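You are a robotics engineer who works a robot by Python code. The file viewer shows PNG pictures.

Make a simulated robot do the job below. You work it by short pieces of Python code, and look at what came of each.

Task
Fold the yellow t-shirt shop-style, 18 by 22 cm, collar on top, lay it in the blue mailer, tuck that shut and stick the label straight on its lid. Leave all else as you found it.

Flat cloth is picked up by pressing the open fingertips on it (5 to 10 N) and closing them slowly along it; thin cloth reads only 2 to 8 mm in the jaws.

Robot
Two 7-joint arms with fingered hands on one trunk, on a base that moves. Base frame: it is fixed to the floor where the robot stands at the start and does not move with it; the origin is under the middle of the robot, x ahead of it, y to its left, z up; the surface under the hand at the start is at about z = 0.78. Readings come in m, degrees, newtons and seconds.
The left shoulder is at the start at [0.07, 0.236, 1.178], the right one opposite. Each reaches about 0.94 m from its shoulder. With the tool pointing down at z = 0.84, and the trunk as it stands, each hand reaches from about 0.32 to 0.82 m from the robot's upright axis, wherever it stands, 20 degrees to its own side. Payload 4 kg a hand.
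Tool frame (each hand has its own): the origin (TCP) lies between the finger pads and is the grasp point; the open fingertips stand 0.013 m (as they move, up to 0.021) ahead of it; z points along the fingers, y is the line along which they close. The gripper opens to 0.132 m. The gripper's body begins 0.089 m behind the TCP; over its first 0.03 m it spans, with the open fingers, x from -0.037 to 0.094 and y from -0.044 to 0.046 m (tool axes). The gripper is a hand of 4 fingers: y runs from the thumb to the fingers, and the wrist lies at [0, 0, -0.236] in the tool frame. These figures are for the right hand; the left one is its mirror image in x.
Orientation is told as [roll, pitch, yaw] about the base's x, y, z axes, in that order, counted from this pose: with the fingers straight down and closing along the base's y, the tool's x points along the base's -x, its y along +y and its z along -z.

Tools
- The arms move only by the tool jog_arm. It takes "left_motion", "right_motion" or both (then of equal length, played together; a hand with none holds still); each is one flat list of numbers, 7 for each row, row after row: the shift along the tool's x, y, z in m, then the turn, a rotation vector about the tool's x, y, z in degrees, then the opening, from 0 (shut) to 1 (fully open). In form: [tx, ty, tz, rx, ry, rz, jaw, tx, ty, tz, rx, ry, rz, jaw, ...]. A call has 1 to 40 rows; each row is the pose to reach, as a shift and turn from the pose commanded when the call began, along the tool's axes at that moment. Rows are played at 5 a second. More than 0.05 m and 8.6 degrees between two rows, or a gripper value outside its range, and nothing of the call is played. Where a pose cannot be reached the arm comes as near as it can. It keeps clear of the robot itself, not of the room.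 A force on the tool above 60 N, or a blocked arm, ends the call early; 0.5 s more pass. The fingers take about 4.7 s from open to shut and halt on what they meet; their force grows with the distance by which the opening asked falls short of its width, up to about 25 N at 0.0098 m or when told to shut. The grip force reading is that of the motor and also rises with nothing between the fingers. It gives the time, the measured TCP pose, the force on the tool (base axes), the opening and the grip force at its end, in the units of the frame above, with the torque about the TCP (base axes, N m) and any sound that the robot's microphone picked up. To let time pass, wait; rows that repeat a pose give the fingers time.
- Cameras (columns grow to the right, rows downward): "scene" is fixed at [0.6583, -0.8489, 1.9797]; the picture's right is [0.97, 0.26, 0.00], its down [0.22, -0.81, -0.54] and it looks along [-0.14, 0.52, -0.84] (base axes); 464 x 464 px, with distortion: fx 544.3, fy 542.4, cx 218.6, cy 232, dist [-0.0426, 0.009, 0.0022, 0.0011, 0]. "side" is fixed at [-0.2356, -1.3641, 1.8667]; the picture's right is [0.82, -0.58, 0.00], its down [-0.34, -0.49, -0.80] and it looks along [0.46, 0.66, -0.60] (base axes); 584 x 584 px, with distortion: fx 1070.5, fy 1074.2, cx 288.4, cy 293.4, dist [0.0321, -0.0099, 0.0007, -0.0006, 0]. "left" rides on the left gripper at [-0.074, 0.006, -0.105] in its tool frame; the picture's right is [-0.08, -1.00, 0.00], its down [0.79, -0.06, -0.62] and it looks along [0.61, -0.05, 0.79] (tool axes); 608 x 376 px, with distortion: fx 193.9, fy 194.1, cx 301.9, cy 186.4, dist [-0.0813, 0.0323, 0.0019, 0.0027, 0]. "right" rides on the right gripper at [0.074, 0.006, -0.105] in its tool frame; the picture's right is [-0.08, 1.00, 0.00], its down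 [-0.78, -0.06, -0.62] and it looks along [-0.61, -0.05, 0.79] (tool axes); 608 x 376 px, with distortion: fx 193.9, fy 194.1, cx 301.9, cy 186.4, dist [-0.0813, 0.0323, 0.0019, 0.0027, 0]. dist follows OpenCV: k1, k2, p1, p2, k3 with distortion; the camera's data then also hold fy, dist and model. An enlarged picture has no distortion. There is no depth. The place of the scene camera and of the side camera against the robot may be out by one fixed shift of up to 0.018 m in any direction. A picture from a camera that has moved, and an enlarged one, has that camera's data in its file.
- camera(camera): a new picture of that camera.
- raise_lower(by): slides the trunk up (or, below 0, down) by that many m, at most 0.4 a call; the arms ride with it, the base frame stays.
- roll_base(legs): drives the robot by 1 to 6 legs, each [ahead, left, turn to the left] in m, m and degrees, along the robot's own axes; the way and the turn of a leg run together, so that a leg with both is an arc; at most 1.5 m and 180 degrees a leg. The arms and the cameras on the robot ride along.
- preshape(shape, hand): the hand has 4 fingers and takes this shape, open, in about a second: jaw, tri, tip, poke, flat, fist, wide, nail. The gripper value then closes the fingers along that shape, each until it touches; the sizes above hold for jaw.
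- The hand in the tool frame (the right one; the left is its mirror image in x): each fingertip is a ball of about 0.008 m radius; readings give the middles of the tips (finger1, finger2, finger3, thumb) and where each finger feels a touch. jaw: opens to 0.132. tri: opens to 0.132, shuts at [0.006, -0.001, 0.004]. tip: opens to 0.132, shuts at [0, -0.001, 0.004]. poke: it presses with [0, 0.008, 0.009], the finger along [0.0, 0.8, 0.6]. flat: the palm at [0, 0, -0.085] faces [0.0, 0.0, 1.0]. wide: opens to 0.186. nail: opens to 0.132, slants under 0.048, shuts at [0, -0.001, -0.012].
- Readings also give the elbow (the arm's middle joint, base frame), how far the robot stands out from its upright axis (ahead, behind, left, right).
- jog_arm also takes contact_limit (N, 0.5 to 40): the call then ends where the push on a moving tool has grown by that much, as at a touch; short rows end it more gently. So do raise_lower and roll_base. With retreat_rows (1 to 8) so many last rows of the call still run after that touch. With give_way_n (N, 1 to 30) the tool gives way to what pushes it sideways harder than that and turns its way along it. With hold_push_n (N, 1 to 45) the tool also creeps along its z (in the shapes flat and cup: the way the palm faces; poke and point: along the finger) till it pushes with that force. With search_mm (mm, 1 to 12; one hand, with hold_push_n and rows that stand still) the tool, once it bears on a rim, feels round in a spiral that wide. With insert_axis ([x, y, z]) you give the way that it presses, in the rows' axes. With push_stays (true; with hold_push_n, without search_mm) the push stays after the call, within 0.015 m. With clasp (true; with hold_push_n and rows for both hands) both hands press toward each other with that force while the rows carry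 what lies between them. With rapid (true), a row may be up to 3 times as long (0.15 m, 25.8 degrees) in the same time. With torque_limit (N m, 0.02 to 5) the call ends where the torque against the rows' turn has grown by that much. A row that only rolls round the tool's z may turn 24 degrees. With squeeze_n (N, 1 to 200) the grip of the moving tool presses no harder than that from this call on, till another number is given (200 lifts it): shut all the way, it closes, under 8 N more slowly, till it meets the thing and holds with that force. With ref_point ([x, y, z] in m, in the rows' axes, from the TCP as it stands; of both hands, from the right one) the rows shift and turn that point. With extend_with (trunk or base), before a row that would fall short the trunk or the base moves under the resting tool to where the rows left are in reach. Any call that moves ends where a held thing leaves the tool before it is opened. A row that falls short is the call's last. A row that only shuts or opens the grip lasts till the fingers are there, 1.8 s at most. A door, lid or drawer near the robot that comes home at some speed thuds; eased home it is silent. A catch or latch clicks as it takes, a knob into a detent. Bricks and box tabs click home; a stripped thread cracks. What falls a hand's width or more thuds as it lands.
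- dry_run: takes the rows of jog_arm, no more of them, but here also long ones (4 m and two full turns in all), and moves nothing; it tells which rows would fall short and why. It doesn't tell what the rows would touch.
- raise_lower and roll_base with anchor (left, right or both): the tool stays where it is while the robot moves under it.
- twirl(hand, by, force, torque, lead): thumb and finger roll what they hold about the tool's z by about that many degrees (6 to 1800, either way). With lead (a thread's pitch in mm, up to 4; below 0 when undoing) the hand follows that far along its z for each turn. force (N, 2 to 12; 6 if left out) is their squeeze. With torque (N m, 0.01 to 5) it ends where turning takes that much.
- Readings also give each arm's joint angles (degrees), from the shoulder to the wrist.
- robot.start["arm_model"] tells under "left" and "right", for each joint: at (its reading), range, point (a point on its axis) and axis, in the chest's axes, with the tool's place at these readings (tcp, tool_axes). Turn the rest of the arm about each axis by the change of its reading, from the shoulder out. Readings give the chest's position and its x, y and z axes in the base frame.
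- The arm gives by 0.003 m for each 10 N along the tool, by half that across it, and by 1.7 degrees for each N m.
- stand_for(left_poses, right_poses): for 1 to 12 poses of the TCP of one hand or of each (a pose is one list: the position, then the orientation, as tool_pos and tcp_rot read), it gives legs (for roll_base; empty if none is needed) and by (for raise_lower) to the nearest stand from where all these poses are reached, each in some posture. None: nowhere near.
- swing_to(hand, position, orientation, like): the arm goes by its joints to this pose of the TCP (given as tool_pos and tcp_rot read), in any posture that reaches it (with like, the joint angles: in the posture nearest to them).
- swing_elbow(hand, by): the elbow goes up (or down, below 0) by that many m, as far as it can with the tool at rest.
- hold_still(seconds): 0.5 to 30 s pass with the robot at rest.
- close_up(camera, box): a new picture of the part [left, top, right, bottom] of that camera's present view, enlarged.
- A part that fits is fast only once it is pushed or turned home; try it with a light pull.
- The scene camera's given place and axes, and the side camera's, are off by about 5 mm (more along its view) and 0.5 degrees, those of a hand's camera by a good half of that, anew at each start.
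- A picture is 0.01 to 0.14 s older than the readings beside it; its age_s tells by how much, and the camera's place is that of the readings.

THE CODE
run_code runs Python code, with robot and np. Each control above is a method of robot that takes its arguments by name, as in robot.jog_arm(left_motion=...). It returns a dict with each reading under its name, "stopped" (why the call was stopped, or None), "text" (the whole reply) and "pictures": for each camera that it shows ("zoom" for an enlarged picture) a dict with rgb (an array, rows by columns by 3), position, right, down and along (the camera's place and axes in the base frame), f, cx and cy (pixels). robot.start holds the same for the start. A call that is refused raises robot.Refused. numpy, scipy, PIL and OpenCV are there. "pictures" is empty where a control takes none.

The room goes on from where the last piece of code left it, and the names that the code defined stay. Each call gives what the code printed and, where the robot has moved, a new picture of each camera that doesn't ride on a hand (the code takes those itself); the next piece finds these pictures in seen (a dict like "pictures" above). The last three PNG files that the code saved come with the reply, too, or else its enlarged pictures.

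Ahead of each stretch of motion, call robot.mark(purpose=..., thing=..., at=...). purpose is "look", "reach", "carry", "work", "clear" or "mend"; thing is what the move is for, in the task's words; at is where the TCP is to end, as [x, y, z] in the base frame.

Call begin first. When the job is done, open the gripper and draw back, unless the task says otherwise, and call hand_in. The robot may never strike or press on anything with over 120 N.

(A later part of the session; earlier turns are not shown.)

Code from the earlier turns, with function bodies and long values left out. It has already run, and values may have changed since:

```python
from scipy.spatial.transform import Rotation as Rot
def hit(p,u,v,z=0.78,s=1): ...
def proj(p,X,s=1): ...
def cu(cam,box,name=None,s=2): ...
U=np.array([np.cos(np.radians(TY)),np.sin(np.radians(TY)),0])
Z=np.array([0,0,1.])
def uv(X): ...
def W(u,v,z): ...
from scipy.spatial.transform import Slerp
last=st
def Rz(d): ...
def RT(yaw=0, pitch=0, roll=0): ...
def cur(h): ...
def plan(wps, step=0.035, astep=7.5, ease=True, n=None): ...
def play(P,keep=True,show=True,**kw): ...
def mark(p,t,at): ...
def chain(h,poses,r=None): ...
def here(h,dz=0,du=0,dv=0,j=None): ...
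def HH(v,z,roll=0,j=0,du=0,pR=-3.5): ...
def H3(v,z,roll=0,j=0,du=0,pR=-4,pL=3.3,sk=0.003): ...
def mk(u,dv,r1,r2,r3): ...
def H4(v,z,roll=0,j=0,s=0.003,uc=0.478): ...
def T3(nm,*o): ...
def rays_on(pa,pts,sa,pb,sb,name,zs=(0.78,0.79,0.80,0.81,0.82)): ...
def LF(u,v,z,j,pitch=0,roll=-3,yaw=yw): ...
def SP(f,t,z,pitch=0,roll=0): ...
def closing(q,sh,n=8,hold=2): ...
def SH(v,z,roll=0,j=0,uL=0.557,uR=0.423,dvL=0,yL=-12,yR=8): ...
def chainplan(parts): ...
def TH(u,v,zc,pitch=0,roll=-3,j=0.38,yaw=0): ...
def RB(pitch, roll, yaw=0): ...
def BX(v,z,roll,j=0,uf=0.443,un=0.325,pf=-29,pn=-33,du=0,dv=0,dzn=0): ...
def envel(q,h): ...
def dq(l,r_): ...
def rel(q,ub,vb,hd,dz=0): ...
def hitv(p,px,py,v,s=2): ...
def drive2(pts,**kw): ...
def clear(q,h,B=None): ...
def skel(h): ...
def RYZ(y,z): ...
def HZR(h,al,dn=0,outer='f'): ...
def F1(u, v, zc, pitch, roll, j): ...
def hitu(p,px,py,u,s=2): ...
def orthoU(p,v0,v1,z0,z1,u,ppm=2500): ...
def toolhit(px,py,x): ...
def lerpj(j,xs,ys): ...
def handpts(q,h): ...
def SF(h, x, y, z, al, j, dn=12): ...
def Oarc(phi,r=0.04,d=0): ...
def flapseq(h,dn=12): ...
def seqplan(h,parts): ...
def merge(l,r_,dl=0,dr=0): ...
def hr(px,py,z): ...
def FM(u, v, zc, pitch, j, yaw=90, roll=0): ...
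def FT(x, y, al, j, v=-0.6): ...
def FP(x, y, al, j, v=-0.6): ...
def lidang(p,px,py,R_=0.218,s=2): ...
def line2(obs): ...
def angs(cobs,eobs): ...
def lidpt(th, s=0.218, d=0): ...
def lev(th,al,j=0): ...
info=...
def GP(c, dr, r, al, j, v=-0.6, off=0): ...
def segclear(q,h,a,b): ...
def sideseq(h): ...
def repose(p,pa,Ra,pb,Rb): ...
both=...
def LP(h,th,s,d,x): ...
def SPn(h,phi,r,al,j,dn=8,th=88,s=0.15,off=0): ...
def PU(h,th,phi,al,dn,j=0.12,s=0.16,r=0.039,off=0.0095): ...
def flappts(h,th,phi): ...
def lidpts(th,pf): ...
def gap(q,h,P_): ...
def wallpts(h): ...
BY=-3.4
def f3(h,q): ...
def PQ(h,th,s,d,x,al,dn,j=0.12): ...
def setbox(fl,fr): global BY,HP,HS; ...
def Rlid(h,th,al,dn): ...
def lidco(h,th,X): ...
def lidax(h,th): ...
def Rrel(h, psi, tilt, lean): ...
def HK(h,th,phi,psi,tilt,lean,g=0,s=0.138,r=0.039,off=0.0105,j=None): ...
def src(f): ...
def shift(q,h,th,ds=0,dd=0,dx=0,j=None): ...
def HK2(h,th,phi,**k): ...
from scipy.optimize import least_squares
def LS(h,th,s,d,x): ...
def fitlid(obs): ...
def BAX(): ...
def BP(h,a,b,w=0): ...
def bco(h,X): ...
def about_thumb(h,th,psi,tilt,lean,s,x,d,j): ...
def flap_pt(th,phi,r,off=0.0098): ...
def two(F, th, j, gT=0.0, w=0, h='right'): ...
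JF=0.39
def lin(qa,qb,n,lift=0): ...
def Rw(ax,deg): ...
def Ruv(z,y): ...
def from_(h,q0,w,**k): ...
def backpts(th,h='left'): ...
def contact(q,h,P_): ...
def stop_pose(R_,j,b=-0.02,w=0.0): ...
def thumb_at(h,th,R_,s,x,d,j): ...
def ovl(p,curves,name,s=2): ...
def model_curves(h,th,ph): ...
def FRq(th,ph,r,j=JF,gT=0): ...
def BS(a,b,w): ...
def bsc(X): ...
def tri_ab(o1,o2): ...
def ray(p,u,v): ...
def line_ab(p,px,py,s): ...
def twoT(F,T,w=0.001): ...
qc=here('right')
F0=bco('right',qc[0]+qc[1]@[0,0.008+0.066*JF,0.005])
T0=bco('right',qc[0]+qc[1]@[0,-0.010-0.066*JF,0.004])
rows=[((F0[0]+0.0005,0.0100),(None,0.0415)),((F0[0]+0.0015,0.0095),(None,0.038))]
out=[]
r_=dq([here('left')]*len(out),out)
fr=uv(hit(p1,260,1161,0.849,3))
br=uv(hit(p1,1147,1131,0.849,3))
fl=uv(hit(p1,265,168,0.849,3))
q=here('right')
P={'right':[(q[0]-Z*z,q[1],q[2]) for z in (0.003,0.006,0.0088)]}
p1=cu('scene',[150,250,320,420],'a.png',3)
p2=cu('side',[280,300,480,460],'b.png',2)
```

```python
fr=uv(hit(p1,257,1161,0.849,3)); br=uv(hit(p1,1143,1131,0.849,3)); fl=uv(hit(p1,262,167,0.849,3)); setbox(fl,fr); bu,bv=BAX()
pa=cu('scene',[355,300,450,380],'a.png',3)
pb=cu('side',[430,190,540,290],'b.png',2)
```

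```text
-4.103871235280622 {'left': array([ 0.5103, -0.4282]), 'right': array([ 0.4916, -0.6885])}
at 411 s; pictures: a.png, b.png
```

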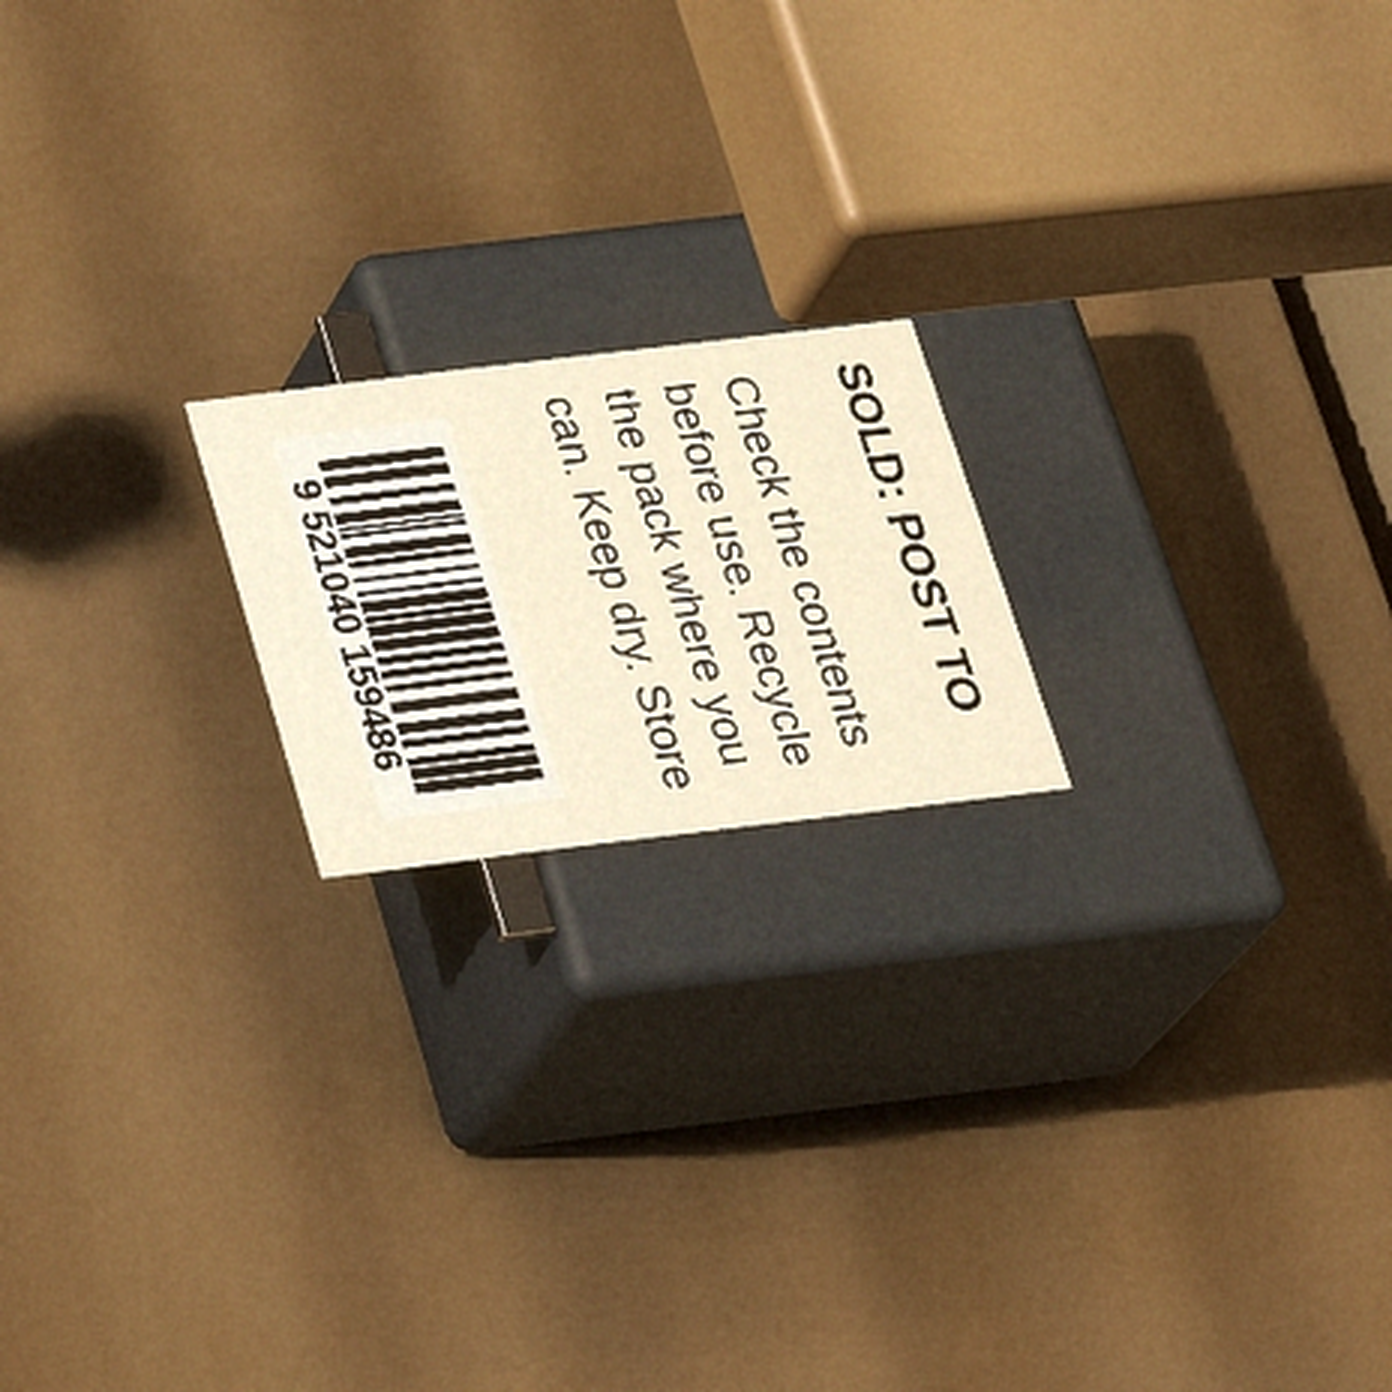

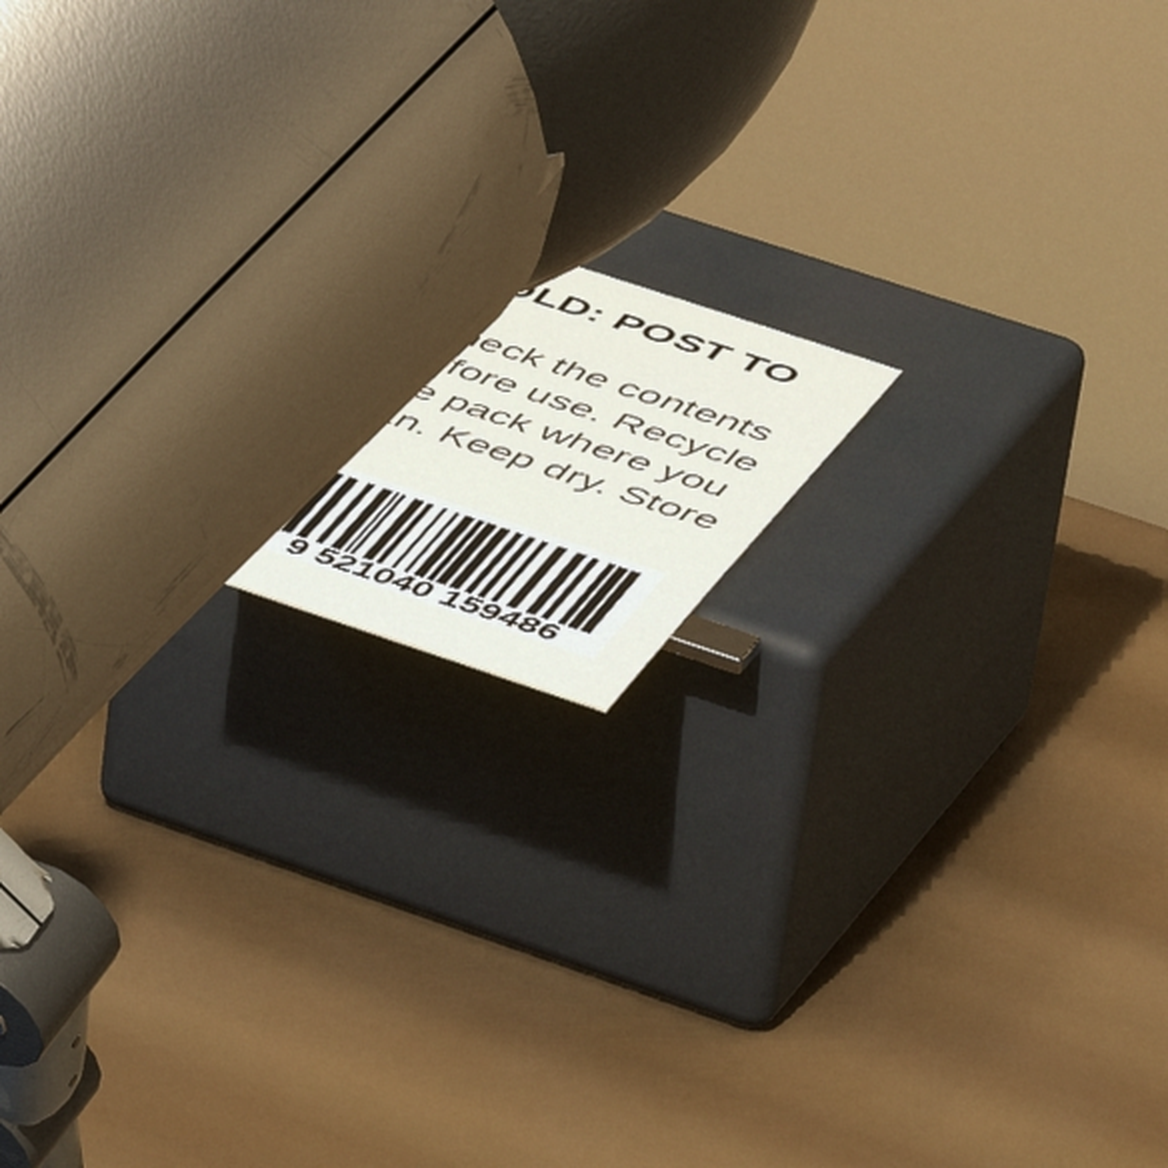

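```python
def tri3(o1,o2):
    def rr(p,x,y,s): return ray(p,(x+.5)/s-.5,(y+.5)/s-.5)
    (a,d),(b,e)=rr(*o1),rr(*o2)
    t=np.linalg.lstsq(np.c_[d,-e],b-a,rcond=None)[0]; X1=a+d*t[0];X2=b+e*t[1]
    return uv((X1+X2)/2),round(float(np.linalg.norm(X1-X2)),4)
print('NL',tri3((pa,185,403,3),(pb,225,585,2)))
print('NR',tri3((pa,321,879,3),(pb,607,713,2)))
print('FR',tri3((pa,1072,788,3),(pb,902,371,2)))
print('lip R',tri3((pa,502,937,3),(pb,741,660,2)))
for x,y in [(185,403),(321,879),(1072,788),(910,319)]: print(uv(hit(pa,x,y,0.861,3)))
def LQ(u,v,z,pitch,j,yaw=0,roll=0):
    return (W(u,v,z),Rz(yaw)@RT(90,pitch,roll),j)
pick=LQ(0.698,-0.617,0.861,-74,0.15,1)
qR=here('right'); qL=here('left')
wR=[(qR[0]+Z*0.035-bu*0.003,qR[1],0.42),LQ(0.40,-0.58,0.935,-42,0.3,-2),LQ(0.55,-0.61,0.915,-66,0.2,0),LQ(0.66,-0.617,0.868,-74,0.18,1)]
PR_=plan({'right':wR})['right']
RLw=Rz(BY)@RT(0,-10,0)
wL=[(qL[0]+Z*0.04+bu*0.012,qL[1],0.3),(W(0.49,-0.46,0.94),qL[1],0.25),(W(0.45,-0.36,0.94),qL[1],0.2)]
PL_=plan({'left':wL})['left']
print(len(PR_),len(PL_))
ext=[pick,LQ(0.705,-0.617,0.885,-74,0,1),LQ(0.715,-0.617,0.915,-74,0,1),LQ(0.60,-0.6,0.94,-74,0,0),LQ(0.45,-0.57,0.93,-68,0,-2),LQ(0.345,-0.555,0.90,-62,0,-4),LQ(0.345,-0.555,0.878,-60,0,-4),LQ(0.32,-0.555,0.885,-60,0.06,-4)]
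RR=PR_+ext; LL=[PL_[min(i,len(PL_)-1)] for i in range(len(RR))]
print(len(RR),dq(LL,RR))
chain('right',PR_[::3]+ext)
```

```text
NL (array([ 0.6901, -0.579 ,  0.8597]), 0.0106)
NR (array([ 0.6911, -0.6492,  0.8591]), 0.0007)
FR (array([ 0.8043, -0.6476,  0.8609]), 0.0007)
lip R (array([ 0.7148, -0.6608,  0.8601]), 0.0006)
[ 0.6893 -0.5739  0.861 ]
[ 0.6904 -0.6494  0.861 ]
[ 0.8042 -0.6473  0.861 ]
[ 0.8028 -0.5719  0.861 ]
15 11
23 ok
r [ 0.301 -0.55   0.859] [ 113   16 -118  118  -64   -5   13] err 0.000 0.0 elb [ 0.21 -0.79  1.29] wr [ 0.24 -0.55  1.09]
r [ 0.342 -0.563  0.92 ] [ 120   17 -118  123  -67  -15   16] err 0.000 0.0 elb [ 0.2  -0.8   1.33] wr [ 0.23 -0.56  1.13]
r [ 0.437 -0.589  0.933] [ 118   19 -126  118  -61  -36    8] err 0.000 0.0 elb [ 0.2  -0.81  1.32] wr [ 0.26 -0.58  1.09]
r [ 0.534 -0.608  0.918] [ 115   15 -141  105  -35  -51   -7] err 0.000 0.0 elb [ 0.21 -0.8   1.3 ] wr [ 0.32 -0.61  1.02]
r [ 0.625 -0.616  0.887] [ 103   14 -145   85  -12  -51  -27] err 0.000 0.0 elb [ 0.23 -0.79  1.23] wr [ 0.4  -0.62  0.96]
r [ 0.698 -0.617  0.861] [  92    8 -145   61   -4  -41  -33] err 0.000 0.0 elb [ 0.24 -0.76  1.17] wr [ 0.47 -0.62  0.93]
r [ 0.705 -0.617  0.885] [  95    9 -144   62   -6  -40  -33] err 0.000 0.0 elb [ 0.24 -0.76  1.18] wr [ 0.48 -0.62  0.95]
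r [ 0.715 -0.617  0.915] [  98   10 -143   62   -8  -38  -33] err 0.000 0.0 elb [ 0.24 -0.76  1.2 ] wr [ 0.49 -0.62  0.98]
r [ 0.6  -0.6   0.94] [ 106   18 -137   94  -19  -57  -29] err 0.000 0.0 elb [ 0.22 -0.81  1.25] wr [ 0.37 -0.6   1.01]
r [ 0.45 -0.57  0.93] [ 109    7 -129  115  -79  -61   33] err 0.000 0.0 elb [ 0.23 -0.74  1.27] wr [ 0.23 -0.56  1.02]
r [ 0.345 -0.555  0.9  ] [ 120  -21 -140  128  -82  -42   71] err 0.002 1.0 elb [ 0.18 -0.58  1.31] wr [ 0.14 -0.54  1.02]
r [ 0.345 -0.555  0.878] [ 116  -21 -141  126  -82  -43   71] err 0.000 0.2 elb [ 0.19 -0.58  1.29] wr [ 0.14 -0.54  1.  ]
r [ 0.32  -0.555  0.885] [ 119  -21 -138  131  -82  -41   73] err 0.004 2.5 elb [ 0.18 -0.58  1.31] wr [ 0.12 -0.54  1.01]
at 411 s; pictures: scene, side
```

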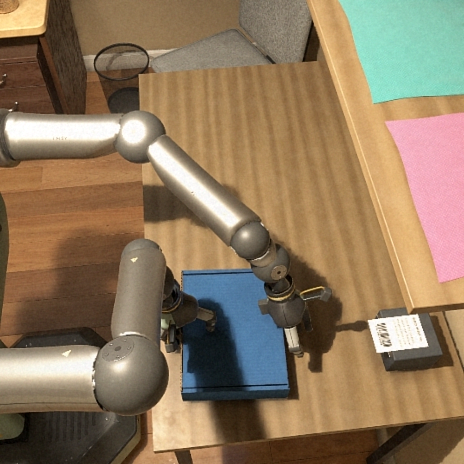

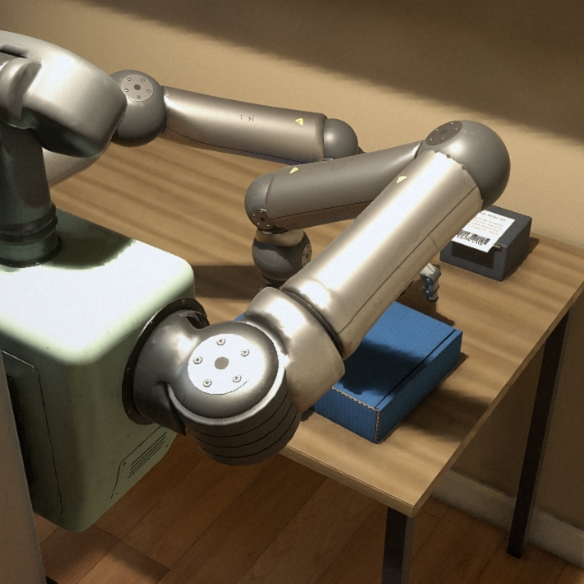

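```python
RLp=Rz(BY)@RT(-90,-8,0); print(np.stack([uv(RLp[:,i]) for i in range(3)],1))
sl=Slerp([0,1],Rot.from_matrix([qL[1],RLp]))
wL=[(qL[0]+Z*0.045+bu*0.012,sl(0.08).as_matrix(),0.3),(W(0.505,-0.47,0.94),sl(0.5).as_matrix(),0.15),(W(0.47,-0.37,0.94),RLp,0.03)]
PL_=plan({'left':wL},astep=8)['left']
wR=[(qR[0]+Z*0.035-bu*0.003,qR[1],0.42),LQ(0.38,-0.575,0.935,-42,0.3,-2),LQ(0.55,-0.61,0.915,-66,0.22,0),LQ(0.665,-0.617,0.866,-74,0.2,1)]
PR_=plan({'right':wR},step=0.03)['right']
n=max(len(PL_),len(PR_)); LL=[PL_[min(i,len(PL_)-1)] for i in range(n)]; RR=[PR_[min(i,len(PR_)-1)] for i in range(n)]
def hh(ql,qr):
    A,ra=handpts(ql,'left');B,rb=handpts(qr,'right'); A=np.array(A);B=np.array(B)
    return round(float((np.linalg.norm(A[:,None]-B[None],axis=2)-np.array(ra)[:,None]-np.array(rb)[None]).min()),3)
TOP=np.array([uv(BP('right',a,0.0,w)) for a in np.arange(-0.004,0.222,0.004) for w in np.arange(-0.14,0.141,0.01)])
print(len(PL_),len(PR_),[hh(a,b) for a,b in zip(LL,RR)]); print([gap(q,'right',TOP) for q in RR]); print([gap(q,'left',TOP) for q in LL])
press=[(W(0.45,-0.56,0.90),RLp,0.03),(W(0.45,-0.56,0.865),RLp,0.03),(W(0.34,-0.555,0.865),RLp,0.03)]
print(dq(LL+press,RR+[RR[-1]]*3))
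```

```text
[[ 0.0716  0.9877  0.1388]
 [ 0.9974 -0.0709 -0.01  ]
 [-0.      0.1392 -0.9903]]
14 17 [0.094, 0.106, 0.106, 0.097, 0.08, 0.066, 0.076, 0.098, 0.108, 0.114, 0.111, 0.115, 0.118, 0.131, 0.144, 0.151, 0.156]
[0.003, 0.011, 0.022, 0.038, 0.049, 0.052, 0.051, 0.048, 0.043, 0.037, 0.03, 0.025, 0.02, 0.027, 0.024, 0.017, 0.017]
[0.001, 0.022, 0.036, 0.047, 0.056, 0.064, 0.068, 0.07, 0.072, 0.074, 0.076, 0.079, 0.08, 0.081, 0.081, 0.081, 0.081]
left hand would fall short: row 11, 12, 13, 14, 15, 16, 17, 18, 19, 20 (row 11: joint 3, 7 at its end (1 is at the shoulder); short by 0.011 m and 5.0
at 411 s; pictures: scene, side
```

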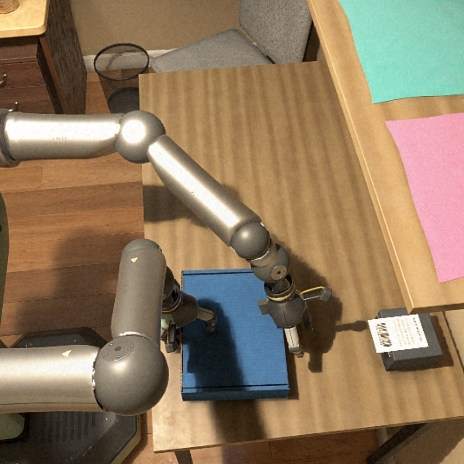

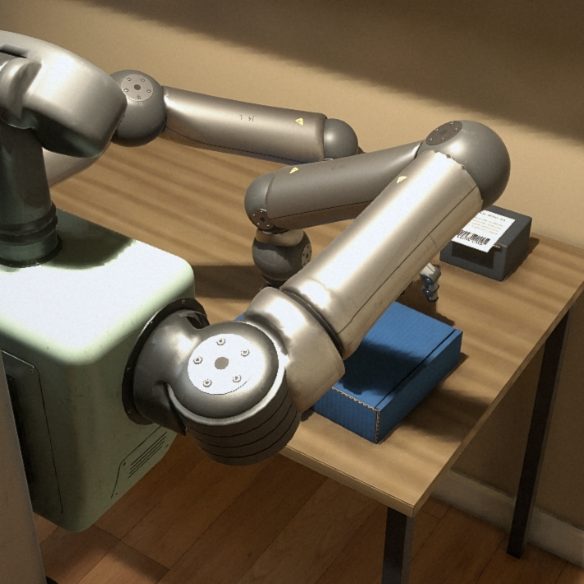

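```python
RLp=Rz(BY)@RT(90,-8,0); print(np.stack([uv(RLp[:,i]) for i in range(3)],1))
sl=Slerp([0,1],Rot.from_matrix([qL[1],RLp]))
wL=[(qL[0]+Z*0.045+bu*0.012,sl(0.08).as_matrix(),0.3),(W(0.505,-0.47,0.94),sl(0.5).as_matrix(),0.15),(W(0.47,-0.37,0.94),RLp,0.03)]
PL_=plan({'left':wL},astep=8)['left']
wR=[(qR[0]+Z*0.035-bu*0.003,qR[1],0.42),LQ(0.38,-0.575,0.935,-42,0.3,-2),LQ(0.55,-0.61,0.92,-64,0.22,0),LQ(0.665,-0.617,0.866,-73,0.2,1)]
PR_=plan({'right':wR},step=0.03)['right']
n=max(len(PL_),len(PR_)); LL=[PL_[min(i,len(PL_)-1)] for i in range(n)]; RR=[PR_[min(i,len(PR_)-1)] for i in range(n)]
h_=[hh(a,b) for a,b in zip(LL,RR)]; print(len(PL_),len(PR_),h_); g1=[gap(q,'right',TOP) for q in RR]; g2=[gap(q,'left',TOP) for q in LL]; print(g1,g2)
press=[(W(0.45,-0.56,0.90),RLp,0.03),(W(0.45,-0.56,0.865),RLp,0.03),(W(0.34,-0.555,0.865),RLp,0.03)]
r_=dq(LL+press,RR+[RR[-1]]*3); print(r_)
if r_=='ok' and min(h_)>0.05 and min(g1[2:])>0.012 and min(g2[1:])>0.012:
    mark('reach','label',RR[-1][0])
    play({'left':LL,'right':RR})
    p1=cu('scene',[170,250,440,420],'a.png',3)
    p2=cu('side',[280,180,560,460],'b.png',2)
    both()
```

```text
[[-0.0716 -0.9877  0.1388]
 [-0.9974  0.0709 -0.01  ]
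 [-0.     -0.1392 -0.9903]]
15 17 [0.092, 0.102, 0.097, 0.076, 0.059, 0.064, 0.076, 0.08, 0.09, 0.099, 0.112, 0.127, 0.143, 0.152, 0.159, 0.165, 0.169]
[0.003, 0.011, 0.022, 0.038, 0.05, 0.052, 0.051, 0.049, 0.045, 0.04, 0.035, 0.031, 0.027, 0.032, 0.029, 0.02, 0.019] [-0.001, 0.016, 0.029, 0.041, 0.051, 0.059, 0.065, 0.067, 0.068, 0.069, 0.071, 0.072, 0.074, 0.077, 0.078, 0.078, 0.078]
ok
t 414.6 stopped: None
  left uvz [ 0.4698 -0.369   0.9395] rpyT [-8.2 -0.1 85.7] F [-0.1 -0.5  0. ] w 0.0038 g 0.0 elb [ 0.21 -0.18  1.3 ] q [ 113   17 -116   78  -71   18  -34]
  right uvz [ 0.6652 -0.6157  0.8664] rpyT [-73.2   0.1  91. ] F [1.1 0.3 3.2] w 0.0273 g 0.1 elb [ 0.23 -0.82  1.15] q [  89   20 -129   74    1  -48  -55]
at 415 s; pictures: scene, side, a.png, b.png, h.png
```

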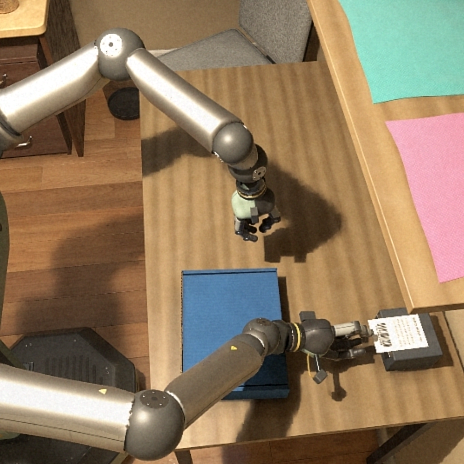

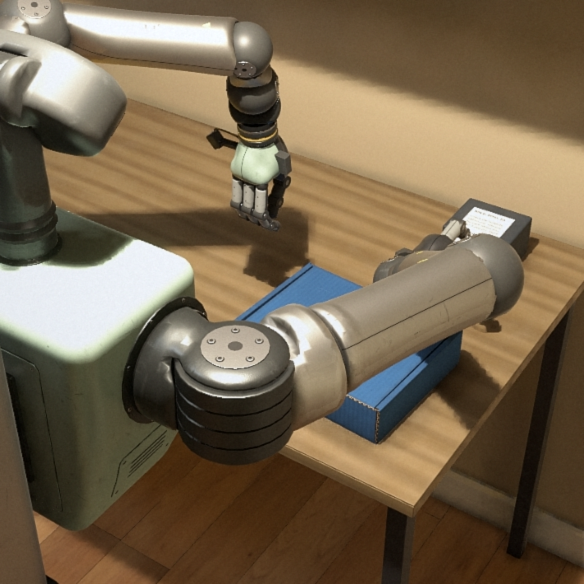

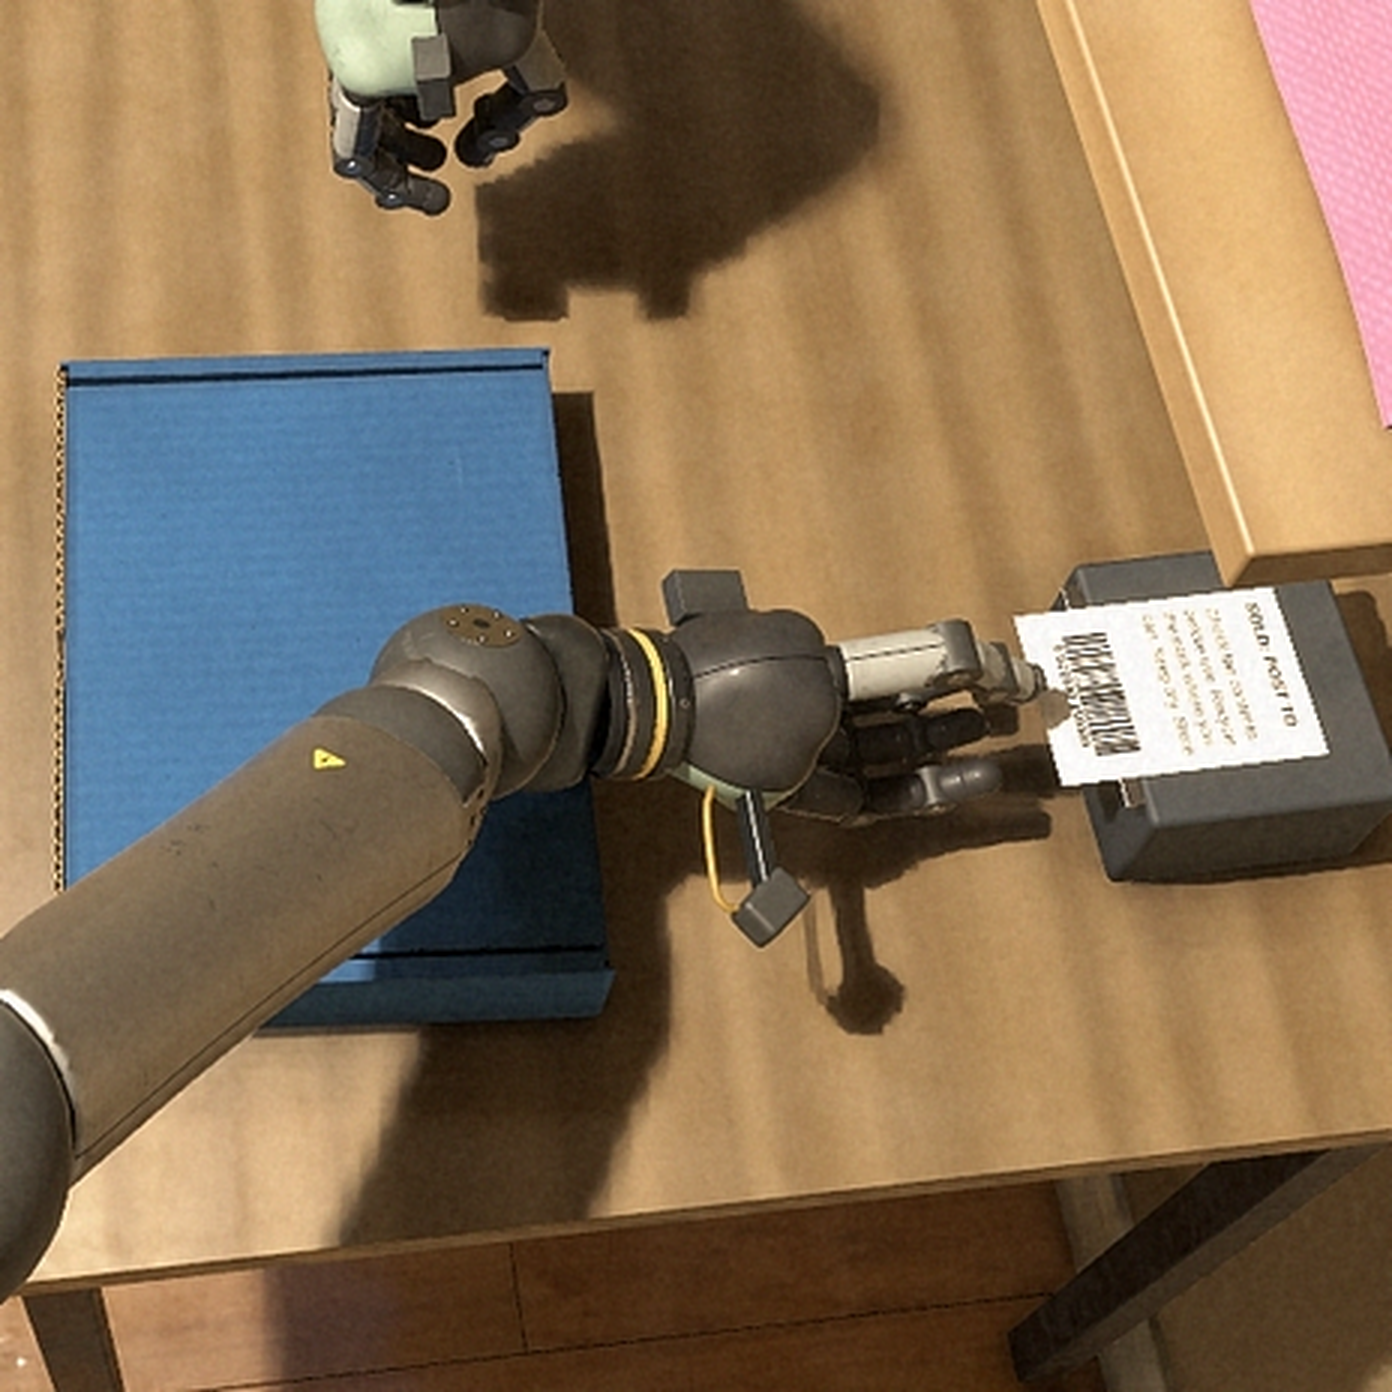

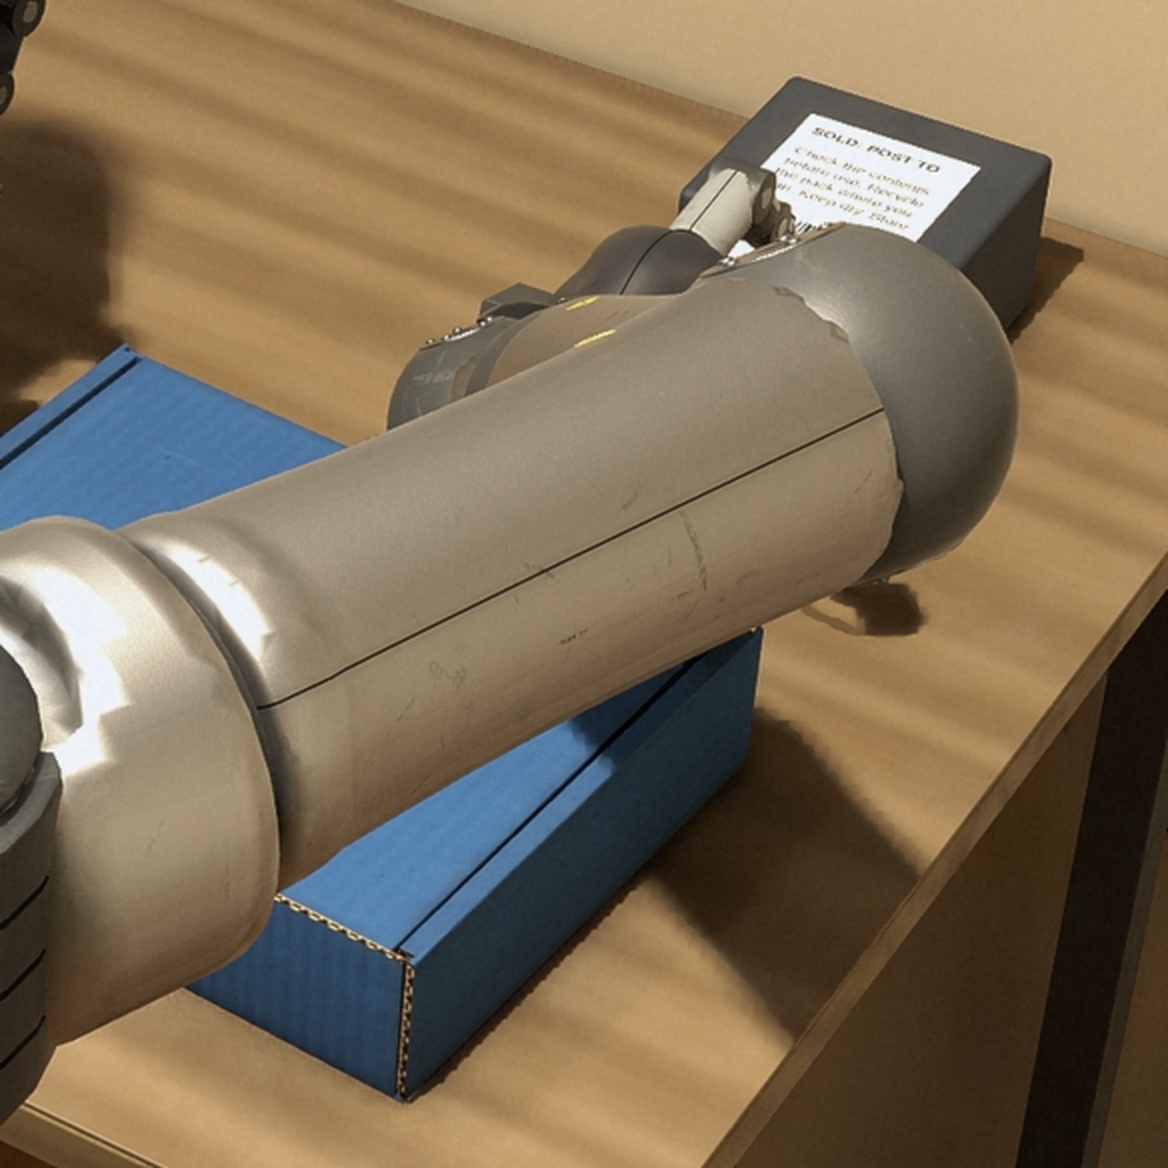

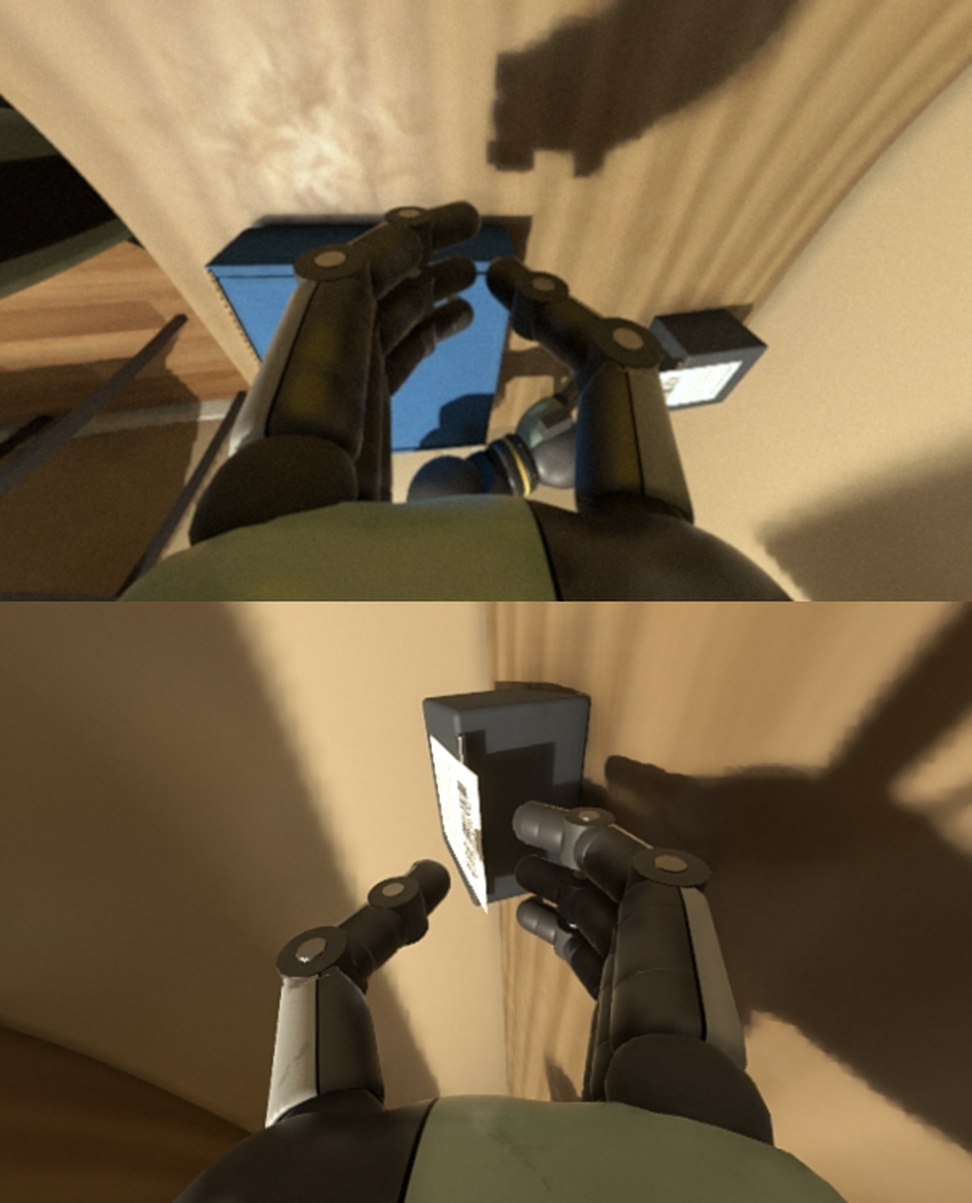

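```python
pz=cu('right',[250,60,370,220],'c.png',2)
print(pz['rgb'].shape); info('right')
NL=W(0.6893,-0.5739,0.8597); NR=W(0.6908,-0.6493,0.8595); FRc=W(0.8042,-0.6474,0.861)
print(proj(pz,NL,2),proj(pz,NR,2),proj(pz,FRc,2))
```

```text
(378, 608, 3)
['right_wrist_torque: [-0.25, 0.54, -0.02]', 'right_fingertips: [[0.0232, 0.0218, 0.0047], [-0.0001, 0.022, 0.0052], [-0.0229, 0.0224, 0.0049], [0.0001, -0.0231, 0.004]]']
[[602.7696 659.3245]] [[576.8678 264.4162]] [[437.3655 134.5721]]
at 415 s; pictures: c.png
```

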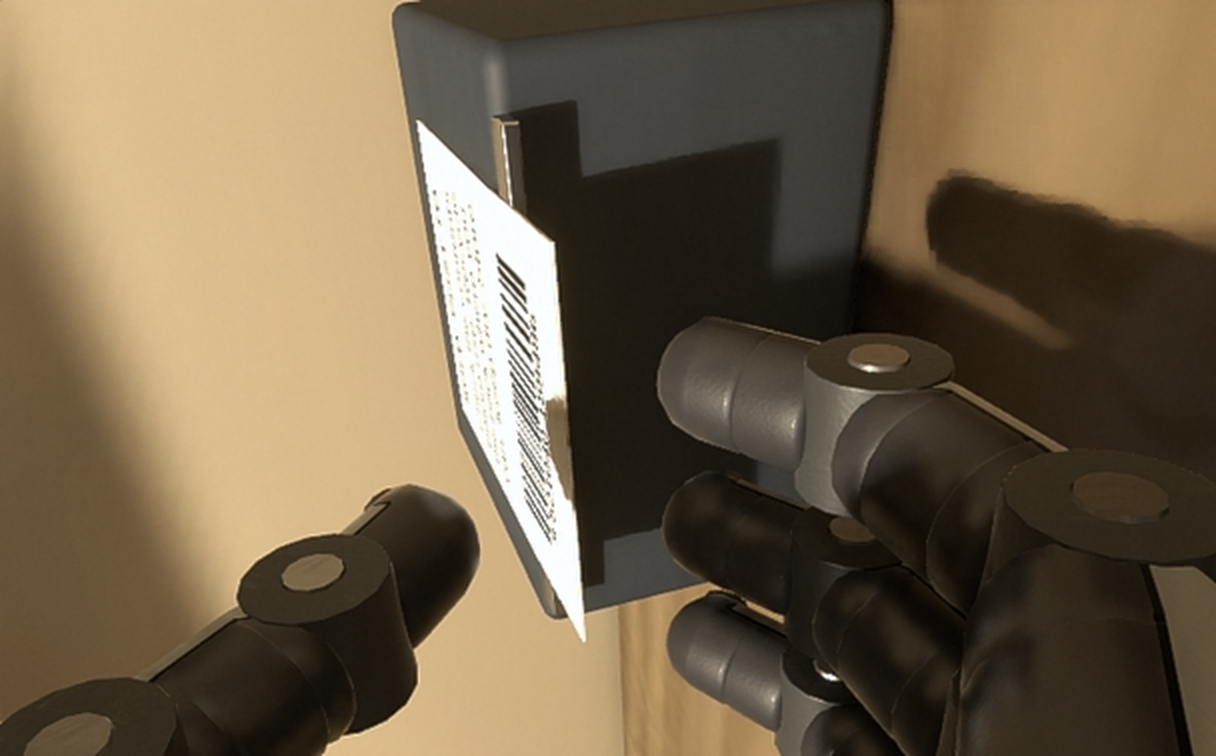

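```python
obs=[(NL,(584,641)),(NR,(553,243)),(FRc,(418,121))]
def res(x): return np.concatenate([np.array(proj(pz,X+W(*x),2)).ravel()-o for X,o in obs])
r=least_squares(res,[0,0,0],x_scale=0.001); print(r.x,r.fun)
q=cur('right')
for t in ([0.0232,0.0218,0.0047],[0,0.022,0.0052],[-0.0229,0.0224,0.0049],[0,-0.0231,0.004]): print(proj(pz,q[0]+q[1]@np.array(t),2))
```

```text
[ 0.0032 -0.0027  0.0028] [-0.3874  1.1877 -2.1482 -1.0952  4.1009  0.3748]
[[752.9192 387.38  ]]
[[745.7255 533.5209]]
[[741.9945 652.0327]]
[[441.1113 555.4065]]
at 415 s; pictures: none, as the robot has not moved
```

```python
pk=LQ(0.7015,-0.6145,0.8595,-74,0.1,1)
P=plan({'right':[LQ(0.685,-0.6152,0.8615,-73.7,0.15,1),pk]},step=0.012)['right']
P=P+[(pk[0],pk[1],0.0)]
print(len(P),[round(p[2],2) for p in P])
mark('reach','label',pk[0])
play({'right':P},squeeze_n=15)
info('right')
pz=cu('right',[230,40,390,240],'c.png',2)
p1=cu('scene',[330,295,450,385],'a.png',2)
```

```text
7 [np.float64(0.19), np.float64(0.18), np.float64(0.15), np.float64(0.13), np.float64(0.11), np.float64(0.1), 0.0]
t 417.4 stopped: None
  left uvz [ 0.47   -0.3689  0.9394] rpyT [-8.2 -0.1 85.7] F [ 0.1 -0.4 -0.2] w 0.0043 g 0.1 elb [ 0.21 -0.18  1.3 ] q [ 113   17 -116   78  -71   18  -34]
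  right uvz [ 0.7022 -0.6132  0.8604] rpyT [-74.    0.2  91. ] F [2.  0.6 4.3] w 0.0 g 14.8 elb [ 0.23 -0.8   1.13] q [  85   16 -126   61    2  -42  -57]
['right_wrist_torque: [-0.23, 0.46, -0.04]', 'right_fingertips: [[0.0236, 0.0046, 0.0035], [-0.0004, 0.0071, 0.0049], [-0.0222, 0.0047, 0.0042], [-0.0003, -0.0079, 0.003]]', 'right_touch: [-, [-0.0004, 0.0013, 0.003], -, [-0.0001, 0.0003, 0.0052]]']
at 417 s; pictures: scene, side, c.png, a.png
```

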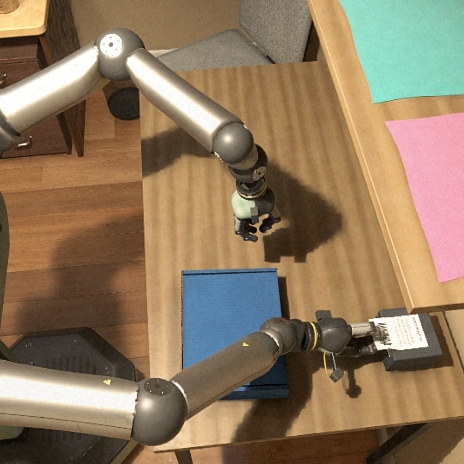

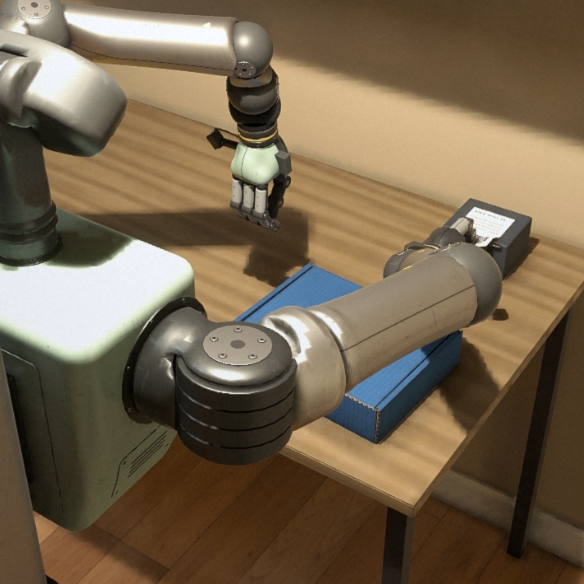

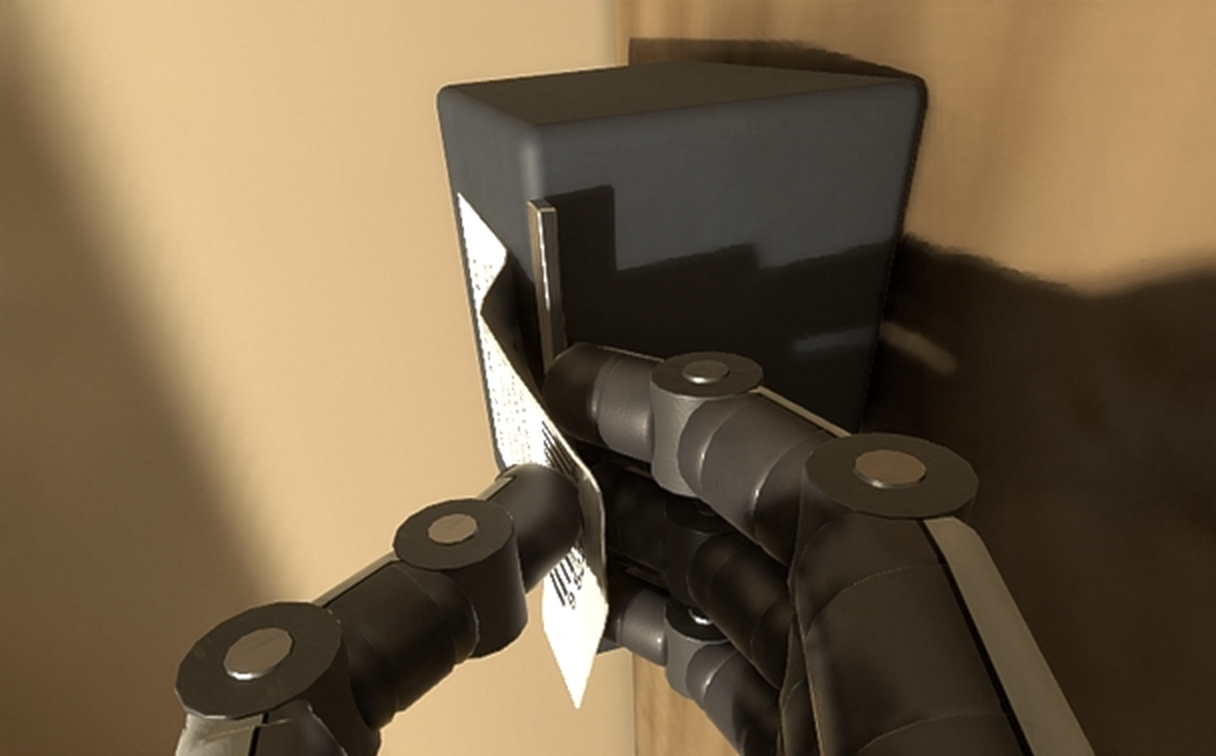

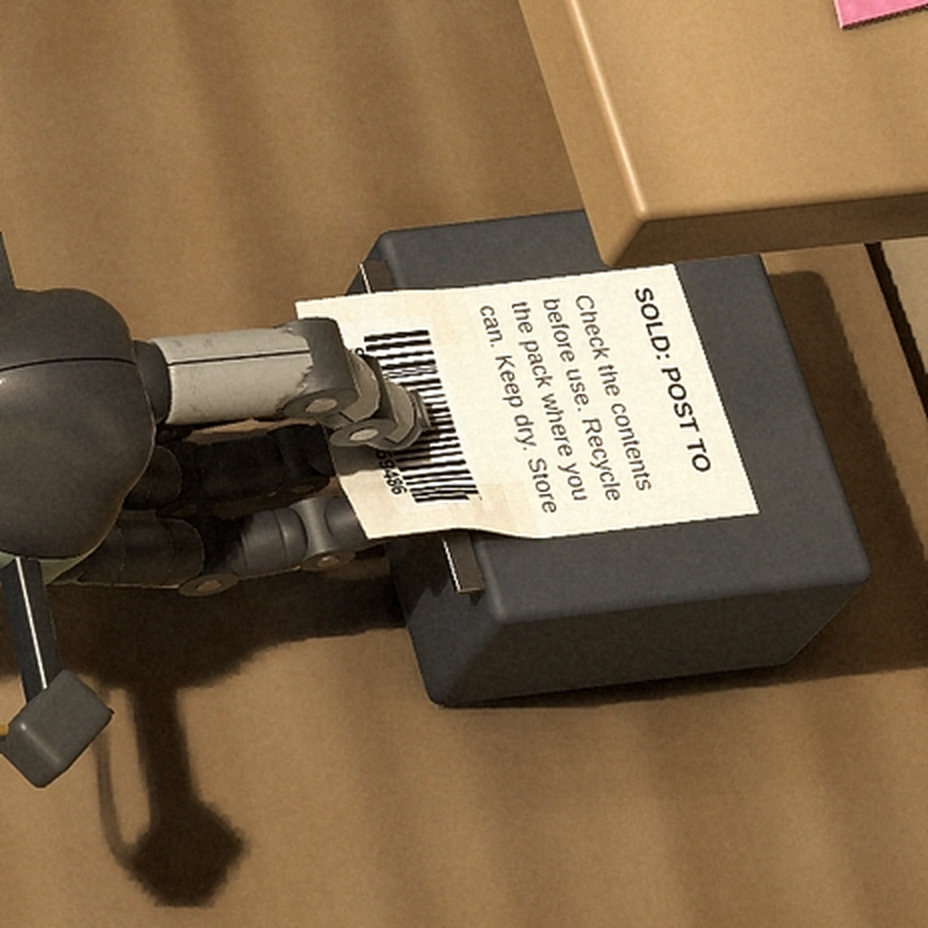

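```python
q=here('right',j=0.0)
P=[(q[0]+U*du+Z*dz,q[1],0.0) for du,dz in [(0.0,0.005),(0.001,0.012),(0.004,0.020),(0.007,0.028),(0.010,0.035)]]
mark('work','label',P[-1][0])
play({'right':P},contact_limit=6)
info('right')
pz=cu('right',[230,40,430,260],'c.png',2)
p1=cu('scene',[330,290,460,385],'a.png',2)
p2=cu('side',[420,180,540,290],'b.png',1.5)
```

```text
t 420.0 stopped: None
  left uvz [ 0.4698 -0.3691  0.9395] rpyT [-8.2 -0.1 85.7] F [ 0.3 -0.6  0. ] w 0.0043 g 0.0 elb [ 0.21 -0.18  1.3 ] q [ 113   17 -116   78  -71   18  -34]
  right uvz [ 0.7114 -0.6141  0.8954] rpyT [-74.    0.2  91. ] F [1.  0.4 3.1] w 0.0 g 15.1 elb [ 0.23 -0.8   1.15] q [  88   17 -124   63   -2  -41  -57]
['right_wrist_torque: [-0.24, 0.52, -0.03]', 'right_fingertips: [[0.023, -0.0028, 0.0025], [0.0, 0.009, 0.0061], [-0.0229, -0.0007, 0.0016], [0.0003, -0.0038, 0.0019]]', 'right_touch: [-, [0.0, 0.0034, 0.0051], -, [0.0002, 0.003, 0.0039]]']
at 420 s; pictures: scene, side, c.png, a.png, b.png
```

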